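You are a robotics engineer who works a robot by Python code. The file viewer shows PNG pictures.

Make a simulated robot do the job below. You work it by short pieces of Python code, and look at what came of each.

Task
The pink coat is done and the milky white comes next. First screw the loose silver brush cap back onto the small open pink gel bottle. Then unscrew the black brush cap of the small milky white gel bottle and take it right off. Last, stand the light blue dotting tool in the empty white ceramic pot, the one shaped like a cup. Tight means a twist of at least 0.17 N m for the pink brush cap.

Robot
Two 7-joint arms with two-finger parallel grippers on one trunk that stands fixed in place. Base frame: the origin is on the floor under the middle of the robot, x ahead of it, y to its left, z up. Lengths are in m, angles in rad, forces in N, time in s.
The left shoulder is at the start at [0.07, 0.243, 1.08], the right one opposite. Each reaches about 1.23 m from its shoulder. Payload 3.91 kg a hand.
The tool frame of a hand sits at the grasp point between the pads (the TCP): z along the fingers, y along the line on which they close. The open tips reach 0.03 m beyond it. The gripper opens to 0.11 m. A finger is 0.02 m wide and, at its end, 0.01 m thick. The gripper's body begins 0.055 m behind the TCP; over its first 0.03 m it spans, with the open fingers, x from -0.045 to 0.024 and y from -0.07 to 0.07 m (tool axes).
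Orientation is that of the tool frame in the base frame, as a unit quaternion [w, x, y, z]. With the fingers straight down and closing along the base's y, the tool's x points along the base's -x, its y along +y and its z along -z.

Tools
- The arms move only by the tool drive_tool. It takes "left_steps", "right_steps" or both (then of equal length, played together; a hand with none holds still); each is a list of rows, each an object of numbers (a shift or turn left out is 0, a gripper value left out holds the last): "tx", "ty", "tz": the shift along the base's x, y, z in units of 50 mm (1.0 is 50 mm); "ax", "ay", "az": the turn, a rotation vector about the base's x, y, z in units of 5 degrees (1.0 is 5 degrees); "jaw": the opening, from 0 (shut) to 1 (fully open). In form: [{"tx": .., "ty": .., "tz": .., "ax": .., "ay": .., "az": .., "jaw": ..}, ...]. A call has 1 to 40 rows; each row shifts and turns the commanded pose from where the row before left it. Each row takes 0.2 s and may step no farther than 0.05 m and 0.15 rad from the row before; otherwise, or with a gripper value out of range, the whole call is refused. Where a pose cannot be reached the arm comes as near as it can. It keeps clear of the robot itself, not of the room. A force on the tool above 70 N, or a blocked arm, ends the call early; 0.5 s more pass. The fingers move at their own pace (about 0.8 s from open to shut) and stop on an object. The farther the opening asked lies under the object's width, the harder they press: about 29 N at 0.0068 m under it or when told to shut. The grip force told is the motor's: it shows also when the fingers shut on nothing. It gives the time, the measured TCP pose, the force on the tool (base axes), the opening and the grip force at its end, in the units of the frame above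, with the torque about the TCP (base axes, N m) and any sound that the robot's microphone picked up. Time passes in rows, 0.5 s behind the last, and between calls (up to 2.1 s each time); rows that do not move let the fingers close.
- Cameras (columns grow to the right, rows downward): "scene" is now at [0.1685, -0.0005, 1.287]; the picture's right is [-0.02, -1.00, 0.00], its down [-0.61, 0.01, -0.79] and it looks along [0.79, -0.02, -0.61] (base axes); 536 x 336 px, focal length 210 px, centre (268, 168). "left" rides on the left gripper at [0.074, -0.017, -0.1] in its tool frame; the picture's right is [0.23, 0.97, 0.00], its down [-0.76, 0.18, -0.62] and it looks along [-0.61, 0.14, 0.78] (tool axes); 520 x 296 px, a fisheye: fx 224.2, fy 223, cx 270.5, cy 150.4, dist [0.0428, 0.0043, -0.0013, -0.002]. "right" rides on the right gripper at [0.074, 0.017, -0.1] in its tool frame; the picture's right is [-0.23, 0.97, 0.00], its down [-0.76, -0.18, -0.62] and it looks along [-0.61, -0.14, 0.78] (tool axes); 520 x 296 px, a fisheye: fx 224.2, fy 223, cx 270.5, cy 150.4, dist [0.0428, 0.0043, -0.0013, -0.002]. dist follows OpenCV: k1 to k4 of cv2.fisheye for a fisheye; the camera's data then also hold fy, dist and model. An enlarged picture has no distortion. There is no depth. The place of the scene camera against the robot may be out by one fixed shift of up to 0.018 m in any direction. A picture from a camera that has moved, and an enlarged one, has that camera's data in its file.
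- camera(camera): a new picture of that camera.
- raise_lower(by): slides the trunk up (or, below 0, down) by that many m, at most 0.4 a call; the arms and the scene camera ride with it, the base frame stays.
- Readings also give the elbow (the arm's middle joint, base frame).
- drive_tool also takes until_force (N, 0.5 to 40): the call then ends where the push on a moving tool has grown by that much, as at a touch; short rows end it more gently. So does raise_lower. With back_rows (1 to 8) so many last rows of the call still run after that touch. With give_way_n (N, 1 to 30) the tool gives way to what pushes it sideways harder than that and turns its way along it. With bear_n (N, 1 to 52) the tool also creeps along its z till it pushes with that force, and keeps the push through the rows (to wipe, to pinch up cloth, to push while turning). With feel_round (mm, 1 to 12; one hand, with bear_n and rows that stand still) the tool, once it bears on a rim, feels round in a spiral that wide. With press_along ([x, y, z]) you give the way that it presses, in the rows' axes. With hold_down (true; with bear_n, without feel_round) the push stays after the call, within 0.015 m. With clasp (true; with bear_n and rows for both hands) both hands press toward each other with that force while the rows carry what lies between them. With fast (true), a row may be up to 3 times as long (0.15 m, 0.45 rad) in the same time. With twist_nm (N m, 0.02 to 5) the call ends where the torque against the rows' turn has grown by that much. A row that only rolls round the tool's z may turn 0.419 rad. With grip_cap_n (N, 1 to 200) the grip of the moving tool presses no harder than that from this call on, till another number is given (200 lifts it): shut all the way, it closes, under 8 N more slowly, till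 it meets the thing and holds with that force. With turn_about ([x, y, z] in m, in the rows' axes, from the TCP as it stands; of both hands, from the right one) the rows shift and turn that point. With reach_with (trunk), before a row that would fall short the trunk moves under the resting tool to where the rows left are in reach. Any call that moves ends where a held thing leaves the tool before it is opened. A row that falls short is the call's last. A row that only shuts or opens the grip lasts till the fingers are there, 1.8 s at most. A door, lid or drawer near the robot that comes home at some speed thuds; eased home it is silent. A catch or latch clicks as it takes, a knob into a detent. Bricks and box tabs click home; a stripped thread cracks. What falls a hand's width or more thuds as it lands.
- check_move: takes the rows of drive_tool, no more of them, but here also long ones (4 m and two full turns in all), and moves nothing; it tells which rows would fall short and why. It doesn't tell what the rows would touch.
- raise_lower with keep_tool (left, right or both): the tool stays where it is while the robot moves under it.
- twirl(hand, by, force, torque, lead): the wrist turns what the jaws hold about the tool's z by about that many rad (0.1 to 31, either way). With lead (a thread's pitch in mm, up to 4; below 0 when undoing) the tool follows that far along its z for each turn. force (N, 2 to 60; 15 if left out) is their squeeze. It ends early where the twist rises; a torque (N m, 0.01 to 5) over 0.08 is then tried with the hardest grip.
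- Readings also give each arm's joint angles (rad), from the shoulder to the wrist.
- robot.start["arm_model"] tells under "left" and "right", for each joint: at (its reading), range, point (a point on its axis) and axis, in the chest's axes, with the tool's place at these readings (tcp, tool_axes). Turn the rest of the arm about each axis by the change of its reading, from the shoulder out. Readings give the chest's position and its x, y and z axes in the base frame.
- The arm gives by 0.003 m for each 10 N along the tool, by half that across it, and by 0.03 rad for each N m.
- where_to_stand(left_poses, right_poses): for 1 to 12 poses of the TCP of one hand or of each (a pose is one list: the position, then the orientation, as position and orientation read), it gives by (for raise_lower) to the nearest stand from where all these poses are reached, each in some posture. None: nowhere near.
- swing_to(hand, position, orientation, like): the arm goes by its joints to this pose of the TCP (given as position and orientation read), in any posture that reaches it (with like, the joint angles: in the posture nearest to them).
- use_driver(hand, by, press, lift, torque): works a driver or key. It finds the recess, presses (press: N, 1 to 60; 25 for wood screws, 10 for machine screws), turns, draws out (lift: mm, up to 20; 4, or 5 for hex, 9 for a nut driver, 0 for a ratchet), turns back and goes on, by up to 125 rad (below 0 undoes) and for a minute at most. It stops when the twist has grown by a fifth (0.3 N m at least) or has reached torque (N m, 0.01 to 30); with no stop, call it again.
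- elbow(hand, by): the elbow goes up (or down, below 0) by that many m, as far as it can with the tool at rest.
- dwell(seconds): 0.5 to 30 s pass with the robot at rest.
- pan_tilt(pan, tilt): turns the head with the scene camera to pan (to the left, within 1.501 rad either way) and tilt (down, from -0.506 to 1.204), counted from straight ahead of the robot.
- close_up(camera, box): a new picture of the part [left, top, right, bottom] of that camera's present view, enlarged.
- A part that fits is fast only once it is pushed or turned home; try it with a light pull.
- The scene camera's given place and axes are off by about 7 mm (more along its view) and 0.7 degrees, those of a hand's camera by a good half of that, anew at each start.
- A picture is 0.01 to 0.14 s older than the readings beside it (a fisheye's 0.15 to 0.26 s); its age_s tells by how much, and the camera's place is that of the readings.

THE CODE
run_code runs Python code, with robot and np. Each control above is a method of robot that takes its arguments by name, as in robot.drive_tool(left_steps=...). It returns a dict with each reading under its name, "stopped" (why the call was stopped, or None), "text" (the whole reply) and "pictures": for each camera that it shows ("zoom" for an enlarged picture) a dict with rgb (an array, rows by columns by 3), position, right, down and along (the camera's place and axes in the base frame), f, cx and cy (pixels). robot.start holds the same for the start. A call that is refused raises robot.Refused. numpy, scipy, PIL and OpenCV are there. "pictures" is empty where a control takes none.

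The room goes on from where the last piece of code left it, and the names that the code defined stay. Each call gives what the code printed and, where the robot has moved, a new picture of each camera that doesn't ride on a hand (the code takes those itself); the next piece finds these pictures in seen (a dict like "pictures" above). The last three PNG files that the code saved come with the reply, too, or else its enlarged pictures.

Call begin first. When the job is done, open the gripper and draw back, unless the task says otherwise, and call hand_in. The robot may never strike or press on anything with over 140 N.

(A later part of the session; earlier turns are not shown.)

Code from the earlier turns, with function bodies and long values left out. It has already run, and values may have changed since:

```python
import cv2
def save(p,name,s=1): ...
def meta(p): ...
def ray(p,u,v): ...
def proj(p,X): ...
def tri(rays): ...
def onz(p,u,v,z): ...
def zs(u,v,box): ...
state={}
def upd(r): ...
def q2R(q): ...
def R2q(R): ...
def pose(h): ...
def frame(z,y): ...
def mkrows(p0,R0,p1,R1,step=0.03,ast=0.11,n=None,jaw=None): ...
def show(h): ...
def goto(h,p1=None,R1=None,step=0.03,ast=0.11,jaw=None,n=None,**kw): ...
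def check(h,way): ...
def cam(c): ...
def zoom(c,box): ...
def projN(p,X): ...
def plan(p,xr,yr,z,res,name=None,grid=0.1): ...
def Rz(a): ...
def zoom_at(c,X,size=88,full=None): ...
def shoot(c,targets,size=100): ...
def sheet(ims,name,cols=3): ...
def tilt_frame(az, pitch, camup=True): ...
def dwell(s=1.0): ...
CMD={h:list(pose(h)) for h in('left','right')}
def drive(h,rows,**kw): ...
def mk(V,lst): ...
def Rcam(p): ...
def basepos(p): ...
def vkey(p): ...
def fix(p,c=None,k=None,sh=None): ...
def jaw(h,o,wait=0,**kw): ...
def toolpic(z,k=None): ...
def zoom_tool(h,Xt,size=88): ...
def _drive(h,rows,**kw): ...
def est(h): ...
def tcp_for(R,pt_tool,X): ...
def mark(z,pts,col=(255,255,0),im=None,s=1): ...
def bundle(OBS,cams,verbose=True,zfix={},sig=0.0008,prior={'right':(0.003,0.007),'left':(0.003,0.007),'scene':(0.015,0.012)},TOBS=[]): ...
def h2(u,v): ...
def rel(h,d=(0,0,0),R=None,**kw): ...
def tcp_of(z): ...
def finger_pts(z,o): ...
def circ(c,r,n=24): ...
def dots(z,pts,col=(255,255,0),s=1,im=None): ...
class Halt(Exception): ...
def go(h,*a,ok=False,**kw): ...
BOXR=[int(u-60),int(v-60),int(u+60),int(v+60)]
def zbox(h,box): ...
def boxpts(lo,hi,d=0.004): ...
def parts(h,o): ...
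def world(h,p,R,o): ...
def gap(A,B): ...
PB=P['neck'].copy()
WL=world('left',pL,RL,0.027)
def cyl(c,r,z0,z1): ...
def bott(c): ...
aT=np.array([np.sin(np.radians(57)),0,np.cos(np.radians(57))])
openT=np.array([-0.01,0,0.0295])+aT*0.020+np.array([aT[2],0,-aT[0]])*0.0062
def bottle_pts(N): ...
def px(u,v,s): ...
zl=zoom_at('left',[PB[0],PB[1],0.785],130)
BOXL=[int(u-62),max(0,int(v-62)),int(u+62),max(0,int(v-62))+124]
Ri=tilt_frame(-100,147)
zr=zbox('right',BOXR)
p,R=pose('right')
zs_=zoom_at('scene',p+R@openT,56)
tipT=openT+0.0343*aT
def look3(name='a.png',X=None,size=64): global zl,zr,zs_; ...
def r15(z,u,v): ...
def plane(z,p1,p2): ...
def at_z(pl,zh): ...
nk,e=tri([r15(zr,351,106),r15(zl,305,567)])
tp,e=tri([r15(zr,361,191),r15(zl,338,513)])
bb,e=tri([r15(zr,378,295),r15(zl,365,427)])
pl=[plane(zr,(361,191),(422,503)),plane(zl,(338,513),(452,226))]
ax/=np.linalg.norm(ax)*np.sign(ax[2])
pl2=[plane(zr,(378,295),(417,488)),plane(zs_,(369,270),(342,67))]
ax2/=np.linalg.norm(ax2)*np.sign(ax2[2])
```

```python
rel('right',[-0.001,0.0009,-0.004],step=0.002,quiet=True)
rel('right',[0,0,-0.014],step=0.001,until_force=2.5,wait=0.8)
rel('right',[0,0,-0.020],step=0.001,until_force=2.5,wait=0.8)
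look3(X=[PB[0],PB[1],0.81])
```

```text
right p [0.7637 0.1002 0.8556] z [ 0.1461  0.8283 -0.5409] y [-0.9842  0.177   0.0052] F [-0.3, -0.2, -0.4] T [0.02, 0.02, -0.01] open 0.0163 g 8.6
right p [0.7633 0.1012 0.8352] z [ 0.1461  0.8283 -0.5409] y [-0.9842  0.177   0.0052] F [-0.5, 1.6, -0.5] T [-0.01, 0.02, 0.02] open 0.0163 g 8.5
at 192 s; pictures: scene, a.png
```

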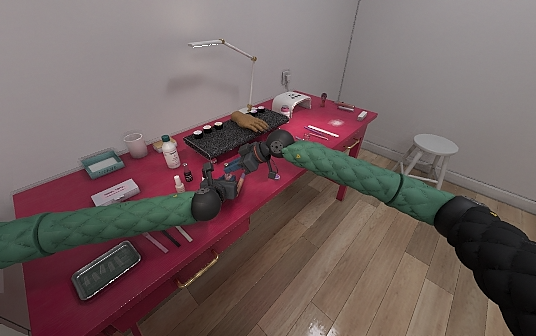

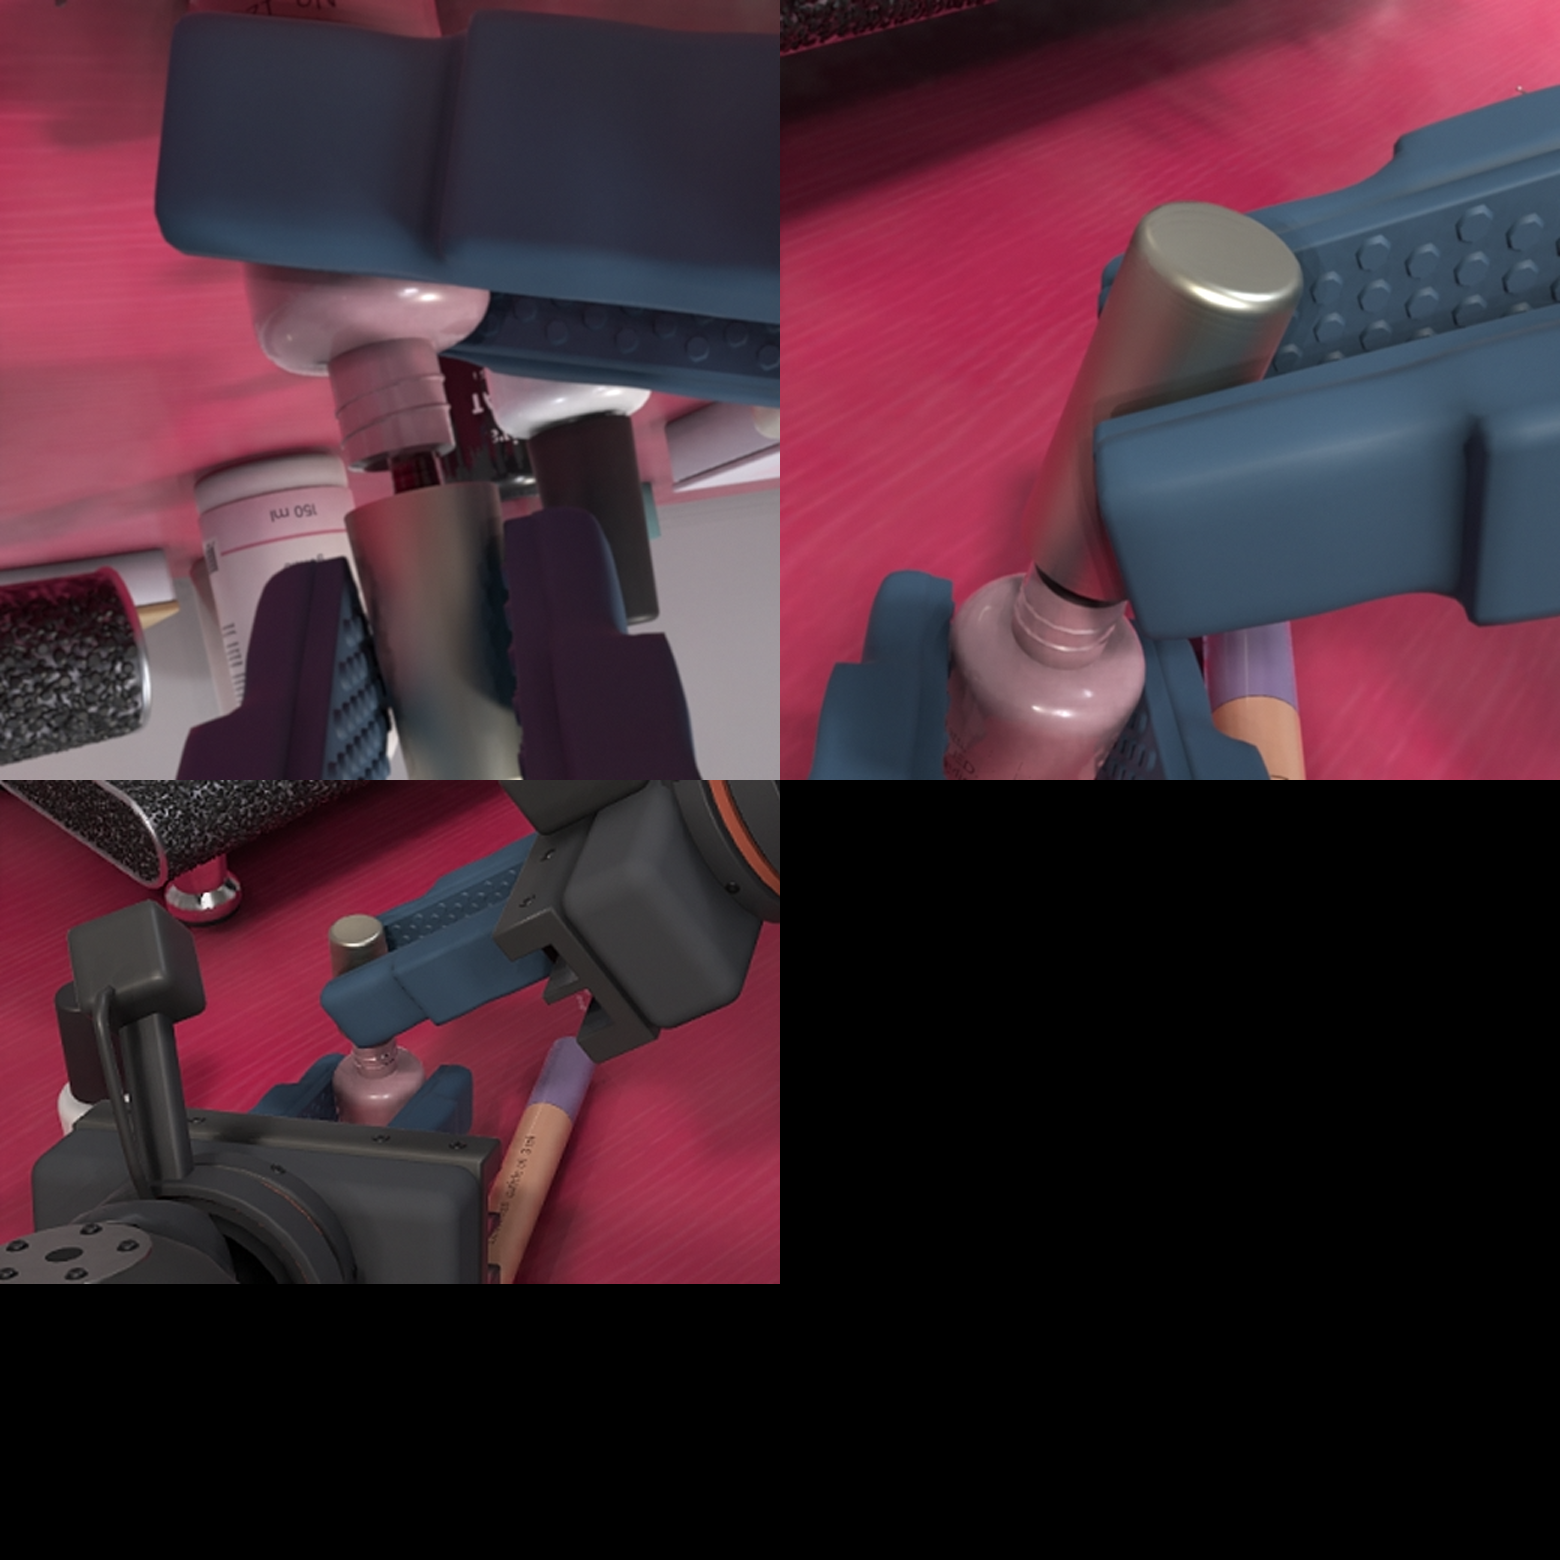

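```python
def dist_plane(pl,X): return (np.array(X)-pl[0])@pl[1]
# right camera: neck top vs cap axis
nR=onz(fix(zr),*px(401.5,460,1.5),0.8018); plR=plane(zr,(361,191),(422,503)); o,d=r15(zr,401.5,458); nR=o+d*((nk-o)@d)
print('R',dist_plane(plR,nR),plR[1])
o,d=r15(zl,305,567); nL=o+d*((nk-o)@d)
plL=plane(zl,(358,225),(250,560)); print('L silhouette',dist_plane(plL,nL),dist_plane(plL,nL+[0,0,0.033]),plL[1])
o,d=r15(zl,438,253); Tq=nL+[0,0,0.038]; print('L top',(o+d*((Tq-o)@d)-Tq))
print(tri([r15(zl,438,253),r15(zs_,356,932-780)]),nL, tri([r15(zl,305,567),r15(zs_,375,1068-780)]))
```

```text
R 0.0013085207413435194 [ 0.958  -0.2866 -0.0074]
L silhouette -0.006459998225044859 -0.0072176540298322005 [ 0.3323  0.9429 -0.023 ]
L top [-0.0001  0.0001 -0.0002]
(array([0.7666, 0.1242, 0.8393]), array([0.0004, 0.0004])) [0.7674 0.124  0.8016] (array([0.7683, 0.123 , 0.7941]), array([0.0047, 0.0047]))
at 192 s; pictures: none, as the robot has not moved
```

```python
rel('right',0.0013*np.array([0.958,-0.287,0])+[0,0,-0.002],step=0.001,wait=0.8)
def capmodel(c,up=(0,0,1),L=0.0334,r0=0.00835,r1=0.0071):
    up=np.array(up,float);up/=np.linalg.norm(up);e1=np.cross([0,1,0],up);e1/=np.linalg.norm(e1);e2=np.cross(up,e1)
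    return [np.array(c)+up*s*L+(r0+(r1-r0)*s)*(e1*np.cos(t)+e2*np.sin(t)) for s in(0,0.96) for t in np.linspace(0,6.283,28,endpoint=False)]
zl=zoom_at('left',[PB[0],PB[1],0.815],92); zr=zoom_at('right',[PB[0],PB[1],0.808],70)
def gam(z,g=0.7):
    q=dict(z); q['rgb']=(255*(z['rgb']/255.)**g).astype(np.uint8); return q
sheet([dots(gam(zl),capmodel(nL+[0,0,0.0035])+circ(nL,0.0064),s=1.5),dots(gam(zr),[],s=1.5)],'a.png',2)
```

```text
right p [0.7657 0.1003 0.8336] z [ 0.1441  0.8289 -0.5405] y [-0.9846  0.1749  0.0058] F [-0.2, 0.0, -0.7] T [-0.05, -0.04, 0.03] open 0.0163 g 8.7
at 194 s; pictures: scene, a.png
```

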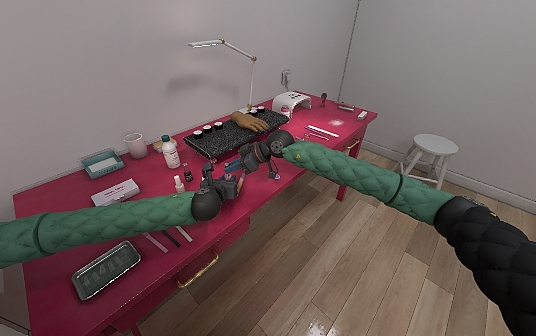

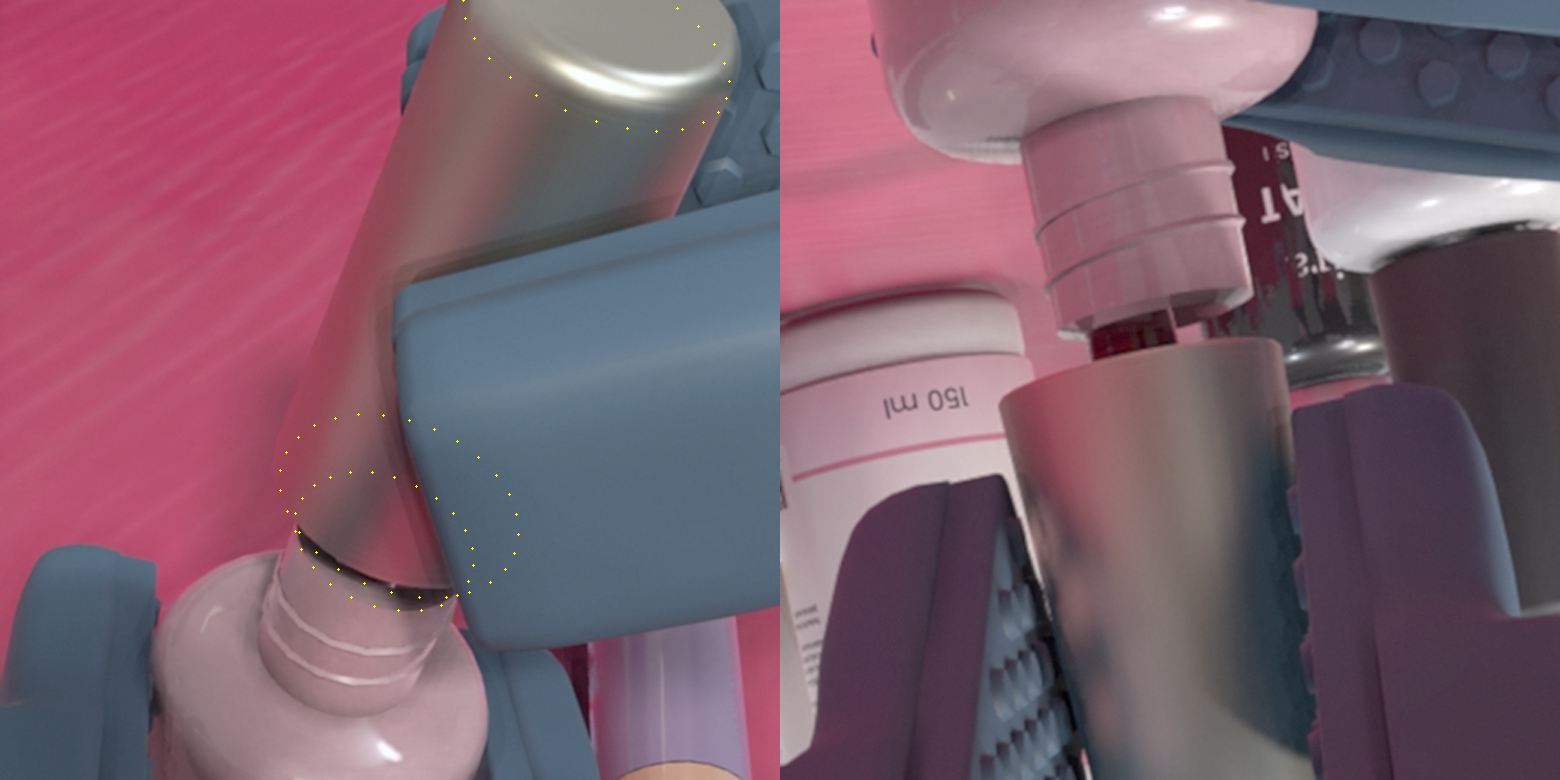

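```python
BR2=[237,62,307,132]
def look2(name='a.png',rim=0.0035):
    global zl,zr
    zl=zbox('left',BL2); zr=zbox('right',BR2)
    sheet([dots(gam(zl),capmodel(nL+[0,0,rim])+circ(nL,0.0064),s=1.5),dots(gam(zr),[],s=1.5)],name,2)
u,v=proj(fix(dict(cam('left'),cam='left')),nL+[0,0,0.016]); BL2=[int(u-54),int(v-56),int(u+54),int(v+52)]
rel('right',-0.001*np.array([0.958,-0.287,0]),wait=0.8); look2()
```

```text
right p [0.7639 0.0992 0.8343] z [ 0.1441  0.8289 -0.5405] y [-0.9846  0.1749  0.0058] F [0.3, -0.2, -0.3] T [0.0, -0.01, 0.02] open 0.0163 g 8.4
at 195 s; pictures: scene, a.png
```

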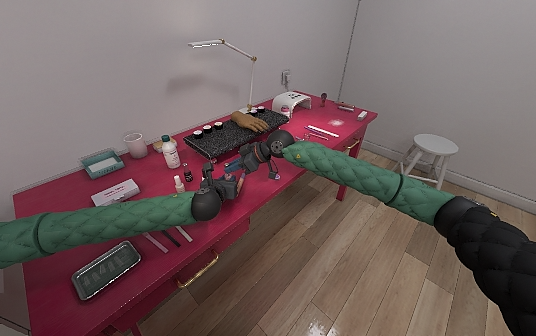

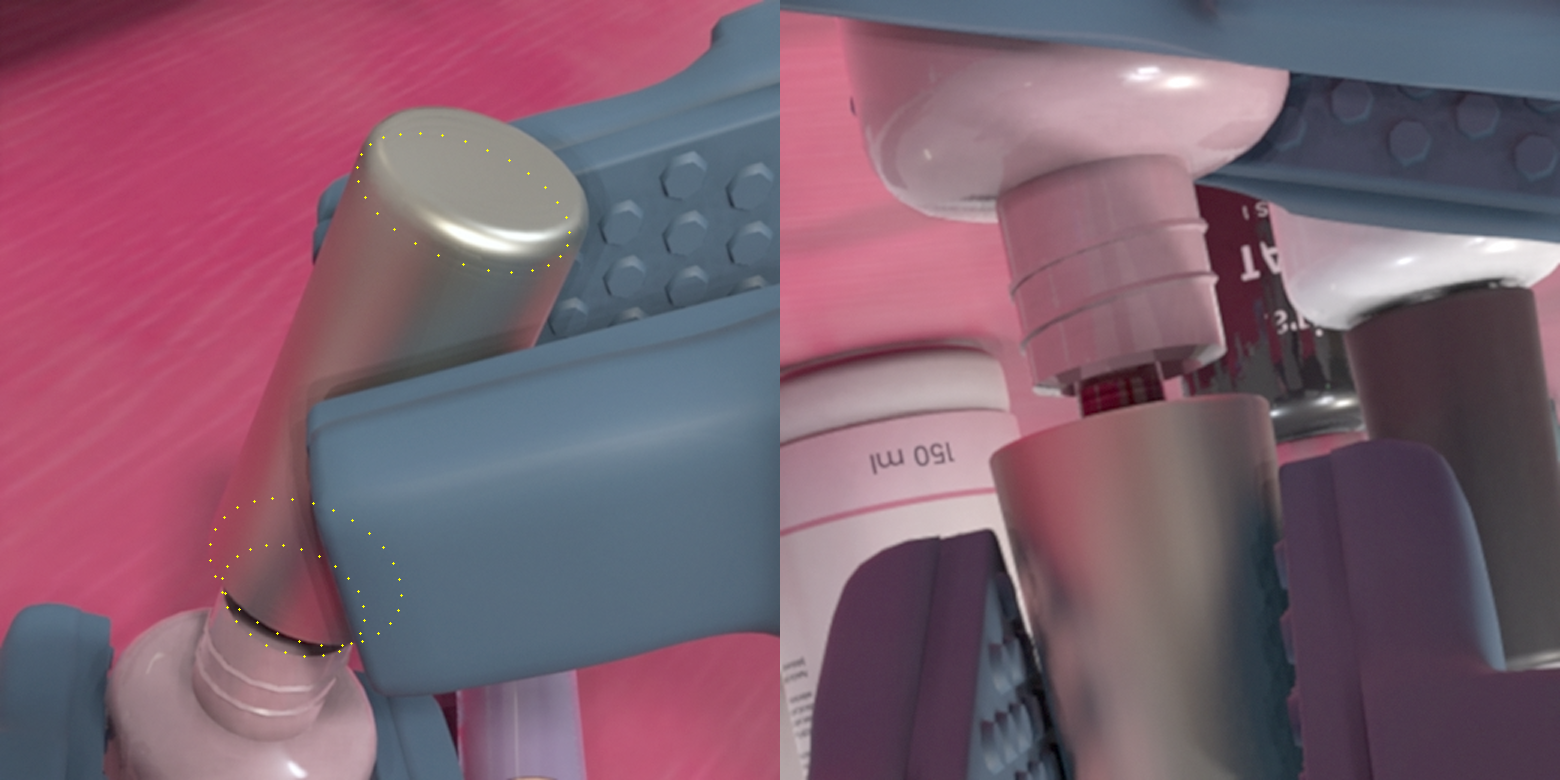

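```python
rel('right',-0.0005*np.array([0.958,-0.287,0])+[0,0,-0.002],step=0.001,wait=0.5,quiet=True)
z0=CMD['right'][0][2]
r=rel('right',[0,0,-0.006],step=0.0004,until_force=2.2,wait=0.8,ok=True); show('left'); print(CMD['right'][0][2]-z0)
look2(rim=-0.004)
```

```text
STOPPED stopped in row 16 (right hand): the force on the tool changed by as much as was asked; the commanded pose now lies on the row's line, as far along as the tool got
  | stopped in row 16 (right hand): the force on the tool changed by as much as was asked; the commanded pose now lies on the row's line, as far along as the tool got
right p [0.7633 0.1006 0.8239] z [ 0.1436  0.8294 -0.5399] y [-0.9848  0.1738  0.0051] F [1.6, 2.1, 0.2] T [0.09, -0.02, -0.02] open 0.0163 g 8.1
left p [0.7539 0.1253 0.7799] z [ 0.9261 -0.1616 -0.3409] y [-0.1714 -0.9852  0.0015] F [-1.1, -1.4, 0.6] T [0.07, -0.02, -0.01] open 0.0251 g 16.5
-0.009080145853489263
at 201 s; pictures: scene, a.png
```

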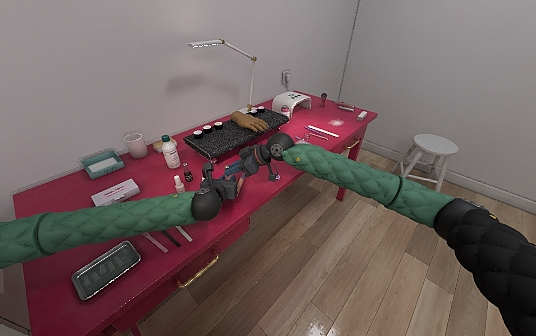

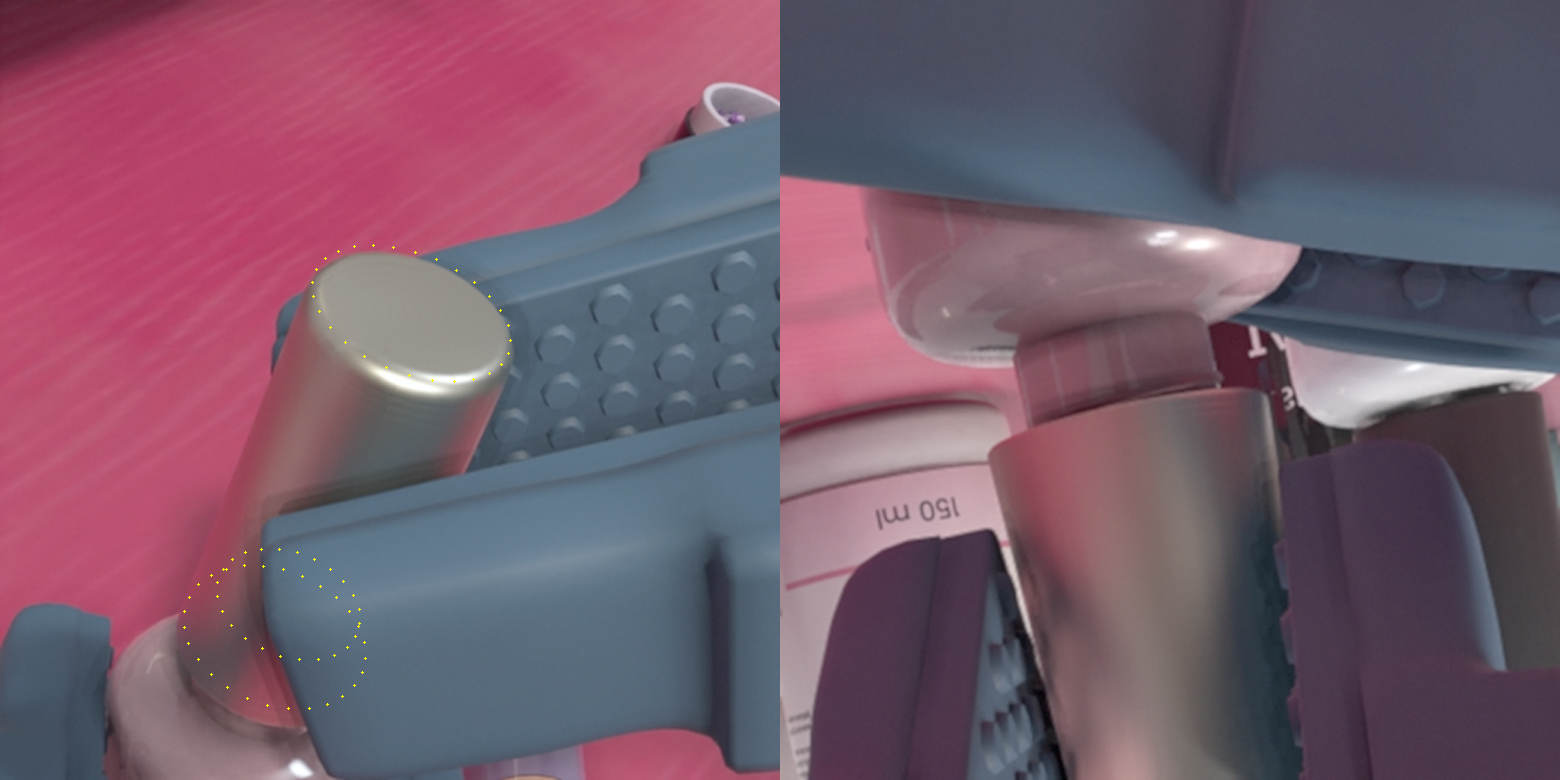

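```python
def FT(s=2):
    dwell(s); print('R',state['right_force'],state['right_torque'],'L',state['left_force'],state['left_torque'])
FT()
rel('right',[0.0004,0.0005,0],quiet=True); FT()
rel('right',[0,0,-0.0006],quiet=True); FT()
look2(rim=-0.005)
```

```text
R [1.0, 2.3, 1.0] [0.04, -0.01, -0.05] L [-1.0, -1.7, 0.2] [0.04, -0.01, -0.05]
R [0.4, -0.6, -1.7] [-0.05, 0.01, 0.01] L [0.8, 1.0, 1.7] [0.0, 0.0, -0.01]
R [1.0, 1.4, 1.7] [0.05, -0.01, -0.02] L [0.2, 0.1, 0.9] [0.09, 0.01, 0.0]
at 208 s; pictures: scene, a.png
```

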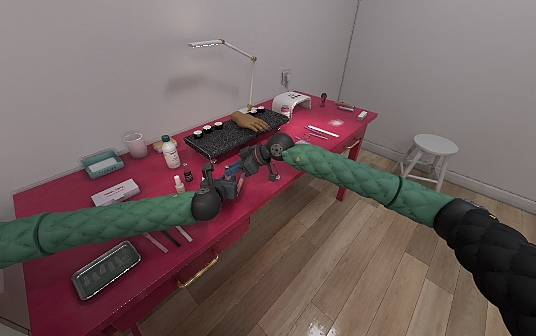

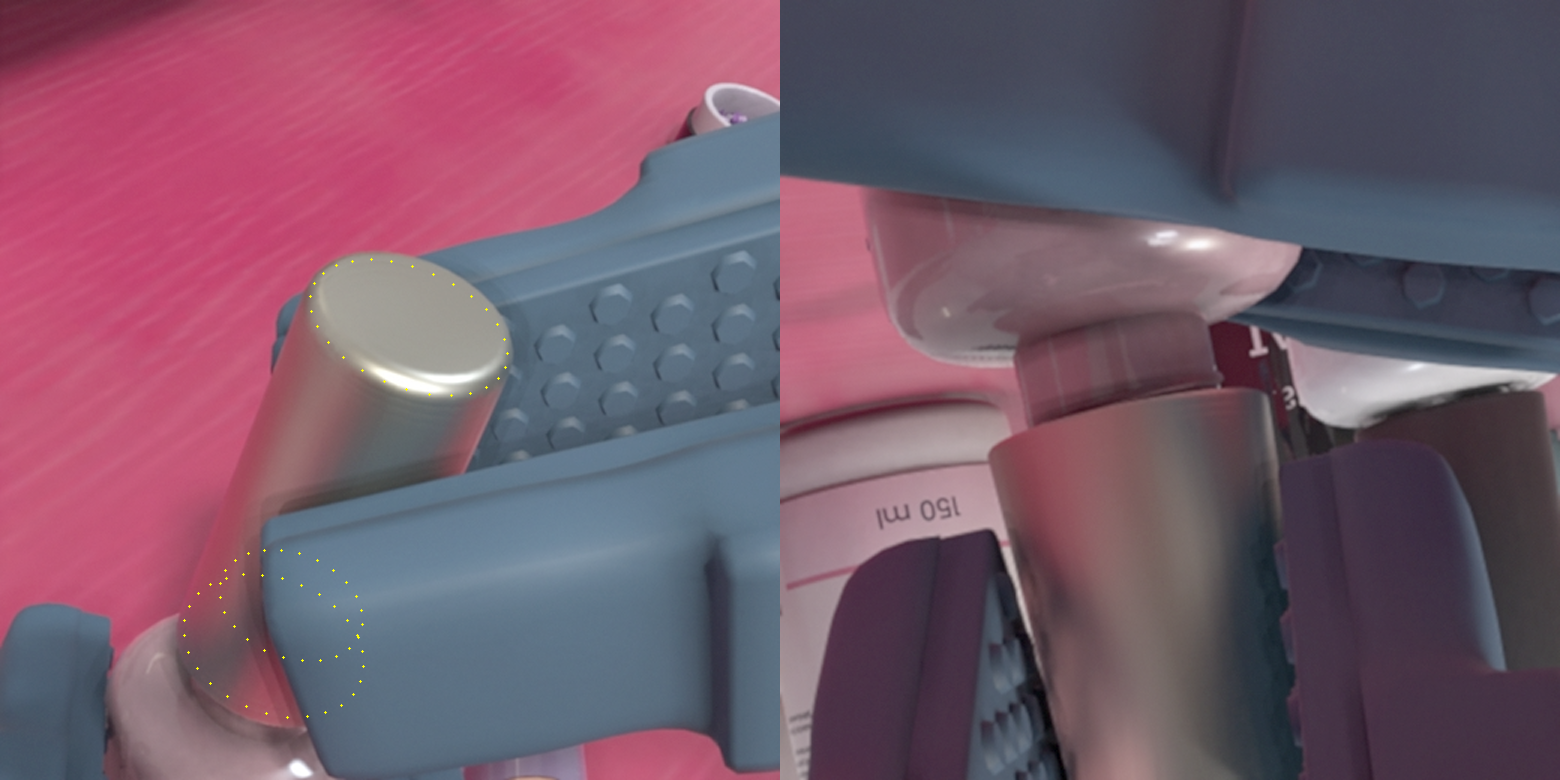

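```python
jaw('right',0.028,wait=0.8)
p,R=pose('right')
rel('right',-R[:,2]*0.035,step=0.005,until_force=4,quiet=True)
rel('right',[0,0,0.035],step=0.012,wait=0.8)
zl=zbox('left',BL2); zs_=zoom_at('scene',[PB[0],PB[1],0.81],56)
sheet([dots(gam(zl),capmodel(nL+[0,0,-0.005]),s=1.5),cv2.resize(zs_['rgb'],None,fx=1.45,fy=1.45)],'a.png',2)
for az in range(-120,121,30):
    Rv=tilt_frame(az,90); A=world('right',[PB[0],PB[1],0.832],Rv,0.024); A={k:v for k,v in A.items() if k[0]!='f'}; print(az,gap(A,WL),end=';')
```

```text
right open 0.0285 grip 0.1
right p [0.7583 0.0713 0.8797] z [ 0.1466  0.8264 -0.5436] y [-0.984   0.1782  0.0055] F [-0.1, -0.2, 0.2] T [0.01, 0.0, 0.01] open 0.0285 g 0.0
-120 (0.0073, 'rail', 'cam');-90 (0.006, 'rail', 'cam');-60 (0.0236, 'bump', 'cam');-30 (0.0238, 'bump', 'cam');0 (0.0229, 'bump', 'cam');30 (0.0145, 'rail', 'cam');60 (0.0073, 'rail', 'cam');90 (0.006, 'rail', 'cam');120 (0.0266, 'rail', 'cam');
at 213 s; pictures: scene, a.png
```

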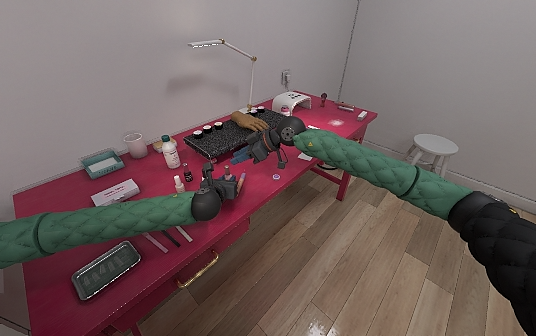

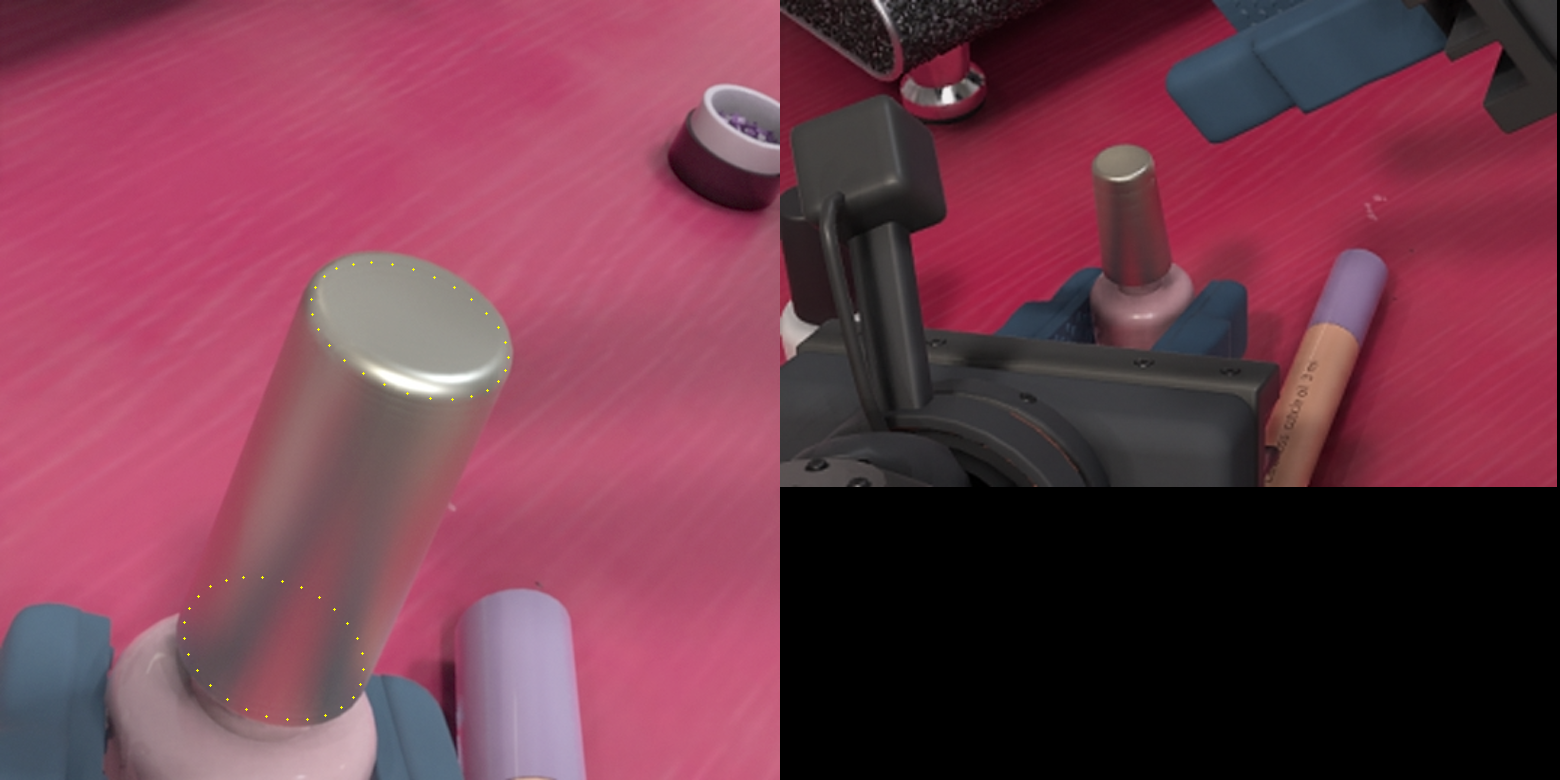

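```python
CB=np.array([0.7676,0.124])
go('right',[0.775,0.075,0.90],tilt_frame(-60,110),step=0.015,ast=0.1,quiet=True)
go('right',[CB[0],CB[1],0.89],tilt_frame(-10,90),step=0.015,ast=0.1,quiet=True)
go('right',[CB[0],CB[1],0.868],tilt_frame(30,90),step=0.008,ast=0.1,wait=1)
print(state['right_elbow'],state['right_joint angles'])
zr=zoom_tool('right',[0,0,0.04],90); zl=zbox('left',[BOXL[0],0,BOXL[2]+20,144])
sheet([dots(gam(zr),capmodel([CB[0],CB[1],0.7965]),s=1.5),dots(gam(zl),[],s=1.5)],'a.png',2)
```

```text
right p [0.7677 0.1236 0.8696] z [ 0.0024 -0.0014 -1.    ] y [ 0.4969 -0.8678  0.0024] F [0.0, -0.5, 1.4] T [-0.04, -0.02, -0.01] open 0.0285 g 0.1
[0.5974, -0.353, 1.0424] [1.496, 0.274, -1.497, 1.602, -1.653, 1.621, 0.801]
at 221 s; pictures: scene, a.png
```

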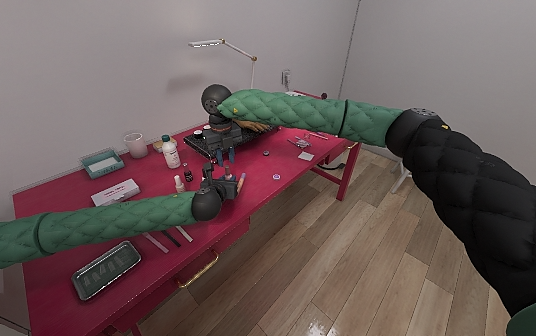

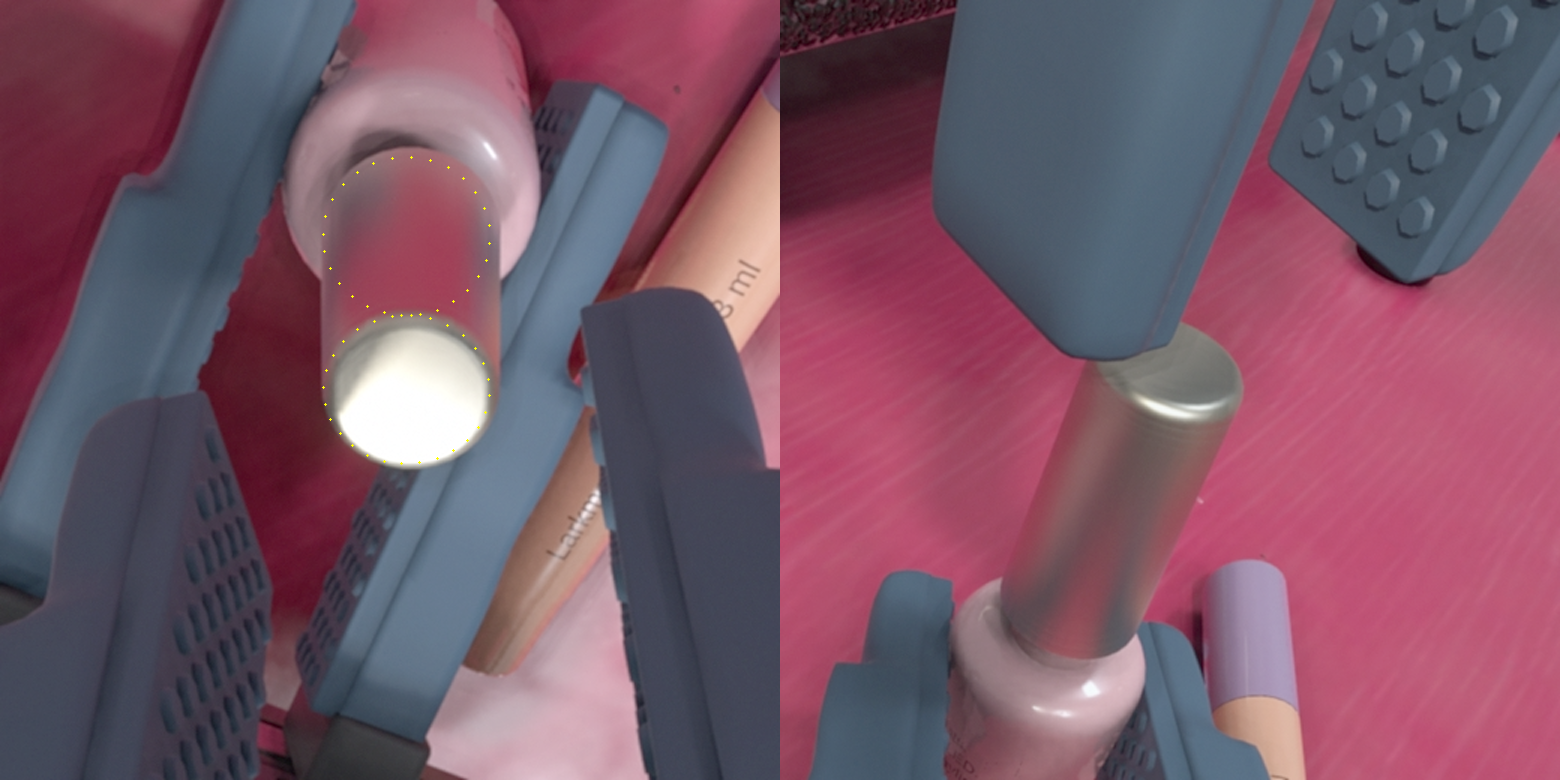

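```python
c=onz(fix(zr),*px(410,390,1.5),0.8286); pt,Rt=tcp_of(zr); print(c,pt)
d=c-pt; d[2]=0.834-pt[2]
rel('right',[d[0],d[1],0],quiet=True); rel('right',[0,0,d[2]],step=0.004,until_force=4,wait=0.5)
jaw('left',0,grip_cap_n=200,wait=0.5)
FT(1)
f=cam('right'); u,v=proj(toolpic(dict(f,cam='right')),[0,0,0.026]); BR3=[int(u-50),int(v-50),int(u+50),int(v+50)]
def look4(name='a.png'):
    global zr,zl
    zr=zbox('right',BR3); zl=zbox('left',BL2)
    sheet([dots(gam(zr),[],s=1.5),dots(gam(zl),[],s=1.5)],name,2)
look4()
```

```text
[0.7678 0.1237 0.8286] [0.7686 0.1233 0.87  ]
right p [0.7666 0.1239 0.8348] z [ 0.0024 -0.0014 -1.    ] y [ 0.4969 -0.8678  0.0024] F [0.3, 0.3, 0.3] T [-0.03, -0.01, -0.01] open 0.0285 g 0.0
left open 0.0245 grip 28.7
R [-0.7, 0.6, -0.5] [-0.03, 0.01, 0.02] L [-0.5, 0.4, -0.2] [-0.01, 0.01, -0.01]
at 226 s; pictures: scene, a.png
```

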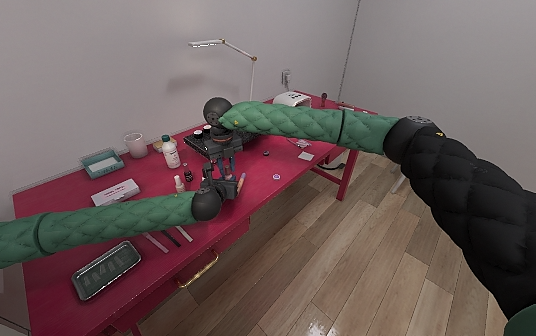

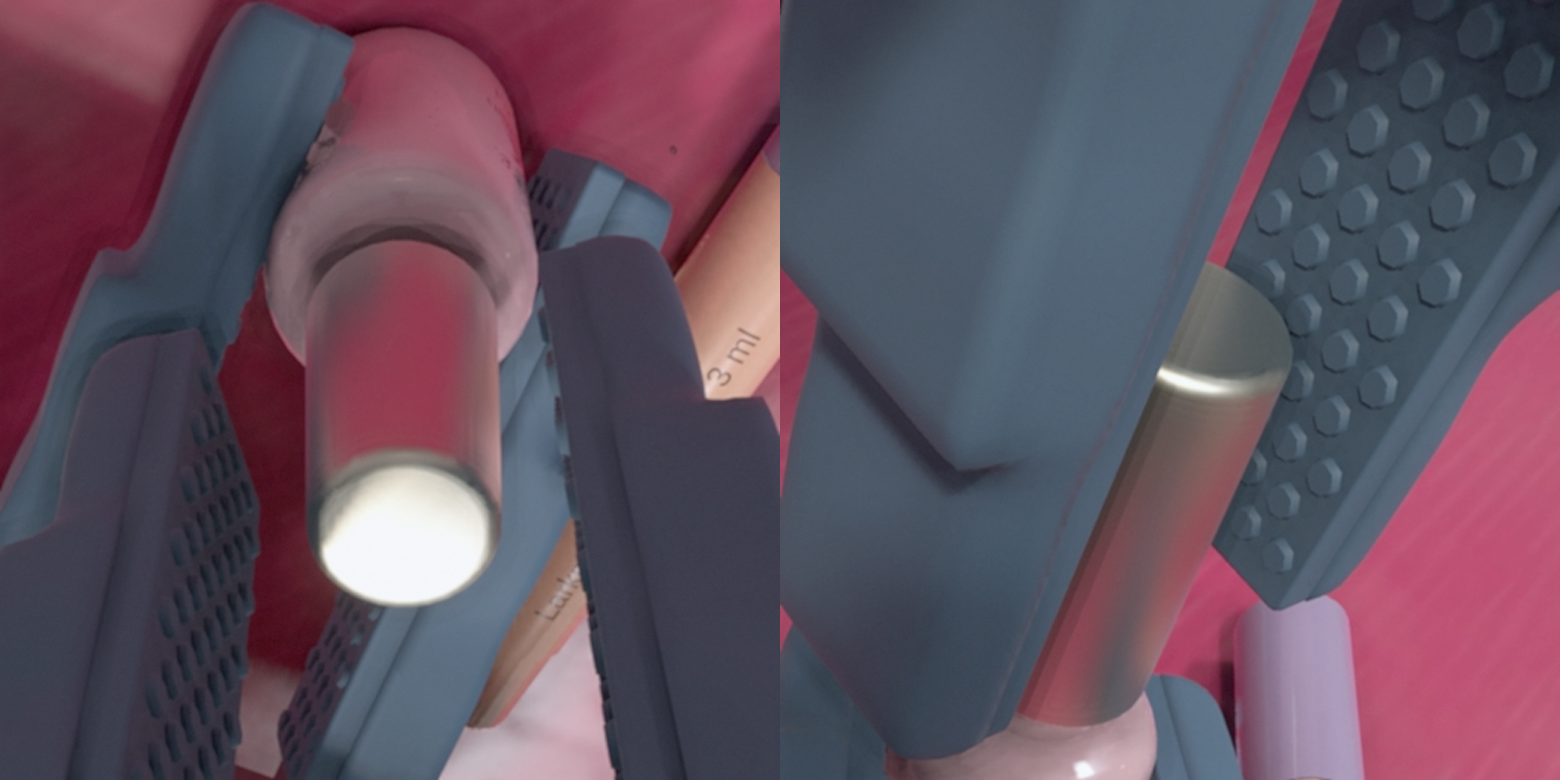

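```python
c=onz(fix(zr),*px(403,528,1.5),0.8286); pt,Rt=tcp_of(zr); print(c-pt, Rt.T@(c-pt))
dy=(c-pt)@Rt[:,1]
rel('right',Rt[:,1]*dy,quiet=True,wait=0.5)
jaw('right',0,grip_cap_n=12,wait=0.5); FT(1)
def yaw_now(h='right'):
    R=pose(h)[1]; return np.degrees(np.arctan2(R[1,0],R[0,0]))
def turn(deg,per=4.0,lead=0.003,**kw):
    n=int(np.ceil(abs(deg)/per)); rows=[dict(az=deg/n/5,tz=lead*deg/360/n/0.05) for i in range(n)]
    y0=yaw_now(); r=drive('right',rows,**kw); print('turned',round((yaw_now()-y0+180)%360-180,1),'yaw',round(yaw_now(),1),'z',pose('right')[0][2],'T',state['right_torque'],'F',state['right_force'],'open',state['right_opening']); return r
turn(-45,twist_nm=0.08); FT(1)
look4()
```

```text
[ 0.0005 -0.0007 -0.0067] [0.0001 0.0009 0.0067]
right open 0.0165 grip 10.7
R [0.6, 0.6, 0.4] [0.0, -0.01, -0.01] L [-0.9, 0.8, 0.1] [0.01, -0.01, -0.07]
turned -44.6 yaw -14.8 z 0.8345 T [-0.11, 0.02, 0.01] F [-0.5, -3.0, 0.1] open 0.0164
R [-2.4, -2.2, 0.0] [-0.03, 0.08, 0.01] L [2.0, 1.7, 1.3] [-0.08, 0.05, 0.02]
at 233 s; pictures: scene, a.png
```

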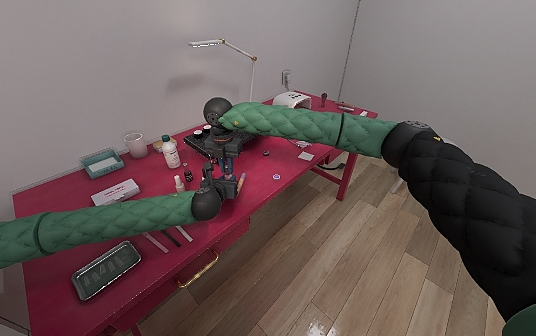

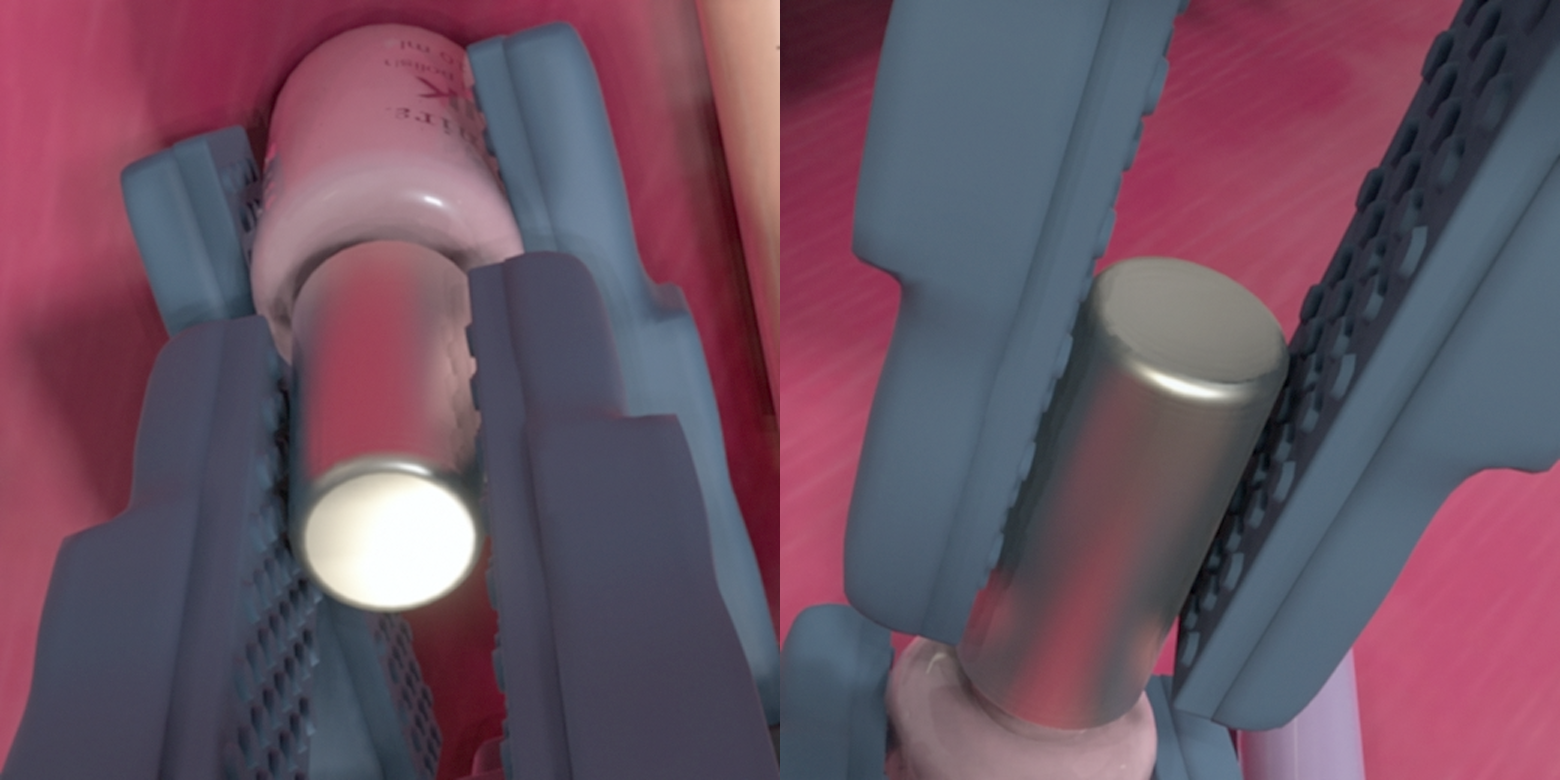

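```python
P0=CMD['right'][0].copy(); P0[2]+=0.000375
hist=[]
r=turn(-45,twist_nm=0.08); total=90
for k in range(4):
    if r['stopped']: break
    jaw('right',0.025); go('right',P0,tilt_frame(30,90),ast=0.14,quiet=True,wait=0.3)
    jaw('right',0,wait=0.3)
    r=turn(-45,twist_nm=0.08); total+=45
    dwell(0.4); hist.append(zbox('left',BL2))
    if r['stopped']: break
    r=turn(-45,twist_nm=0.08); total+=45
print(total); FT(1)
sheet([gam(h) for h in hist]+[gam(zbox('left',BL2)),gam(zbox('right',BR3))],'a.png',3)
```

```text
turned -44.5 yaw -59.6 z 0.8334 T [0.0, 0.11, 0.02] F [-2.3, 1.0, -0.9] open 0.0164
right open 0.0254 grip 0.1
Traceback (most recent call last):
  File "code55", line 7, in <module>
    jaw('right',0.025); go('right',P0,tilt_frame(30,90),ast=0.14,quiet=True,wait=0.3)
                        ~~^^^^^^^^^^^^^^^^^^^^^^^^^^^^^^^^^^^^^^^^^^^^^^^^^^^^^^^^^^^
  File "code34", line 5, in go
    r=_go(h,*a,**kw)
  File "code15", line 20, in go
    if wait: dwell(wait)
             ~~~~~^^^^^^
  File "code14", line 2, in dwell
    def dwell(s=1.0): return upd(robot.dwell(seconds=s))
                                 ~~~~~~~~~~~^^^^^^^^^^^
Refused: 0.3 is not a number from 0.5 to 30
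at 240 s; pictures: scene
```

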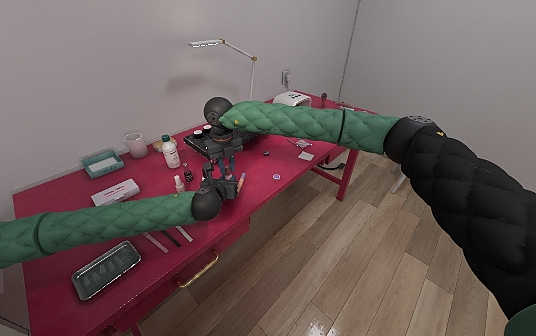

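```python
def dwell(s=1.0): return upd(robot.dwell(seconds=max(0.5,s)))
for k in range(4):
    if k: jaw('right',0.025); go('right',P0,tilt_frame(30,90),ast=0.14,quiet=True,wait=0.5)
    jaw('right',0,wait=0.5)
    r=turn(-45,twist_nm=0.08); total+=45
    dwell(0.5); hist.append(zbox('left',BL2))
    if r['stopped']: break
    r=turn(-45,twist_nm=0.08); total+=45
    if r['stopped']: break
print(total); FT(1)
sheet([gam(h) for h in hist]+[gam(zbox('left',BL2)),gam(zbox('right',BR3))],'a.png',3)
```

```text
right open 0.0164 grip 10.7
turned -44.8 yaw -14.8 z 0.8347 T [0.0, 0.0, 0.03] F [-1.8, -1.2, -0.3] open 0.0164
turned -44.9 yaw -59.7 z 0.8339 T [0.03, 0.06, 0.01] F [-1.8, 1.2, -0.6] open 0.0163
right open 0.0303 grip 1.4
right open 0.0158 grip 10.6
turned -44.9 yaw -14.9 z 0.8362 T [-0.13, -0.04, 0.03] F [1.3, -2.6, 0.0] open 0.0157
turned -45.3 yaw -60.3 z 0.8362 T [0.01, -0.05, 0.01] F [-0.4, -1.8, 0.3] open 0.0157
right open 0.0245 grip 0.0
right open 0.0153 grip 10.8
turned -44.9 yaw -14.9 z 0.8377 T [0.04, -0.02, 0.02] F [-0.6, 0.5, 0.2] open 0.0153
turned -45.0 yaw -59.8 z 0.8366 T [-0.11, 0.0, 0.06] F [-1.4, -2.3, 0.0] open 0.0153
right open 0.0255 grip 0.0
right open 0.0152 grip 10.1
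turned -44.5 yaw -14.7 z 0.8381 T [0.01, -0.03, 0.01] F [-1.8, -0.3, -0.3] open 0.0152
turned -45.5 yaw -60.2 z 0.8386 T [-0.05, -0.05, -0.02] F [0.3, -3.0, -0.9] open 0.0152
450
R [0.5, -1.4, -0.9] [-0.03, -0.03, -0.03] L [0.4, 2.3, 2.6] [-0.05, -0.02, 0.0]
at 285 s; pictures: scene, a.png
```

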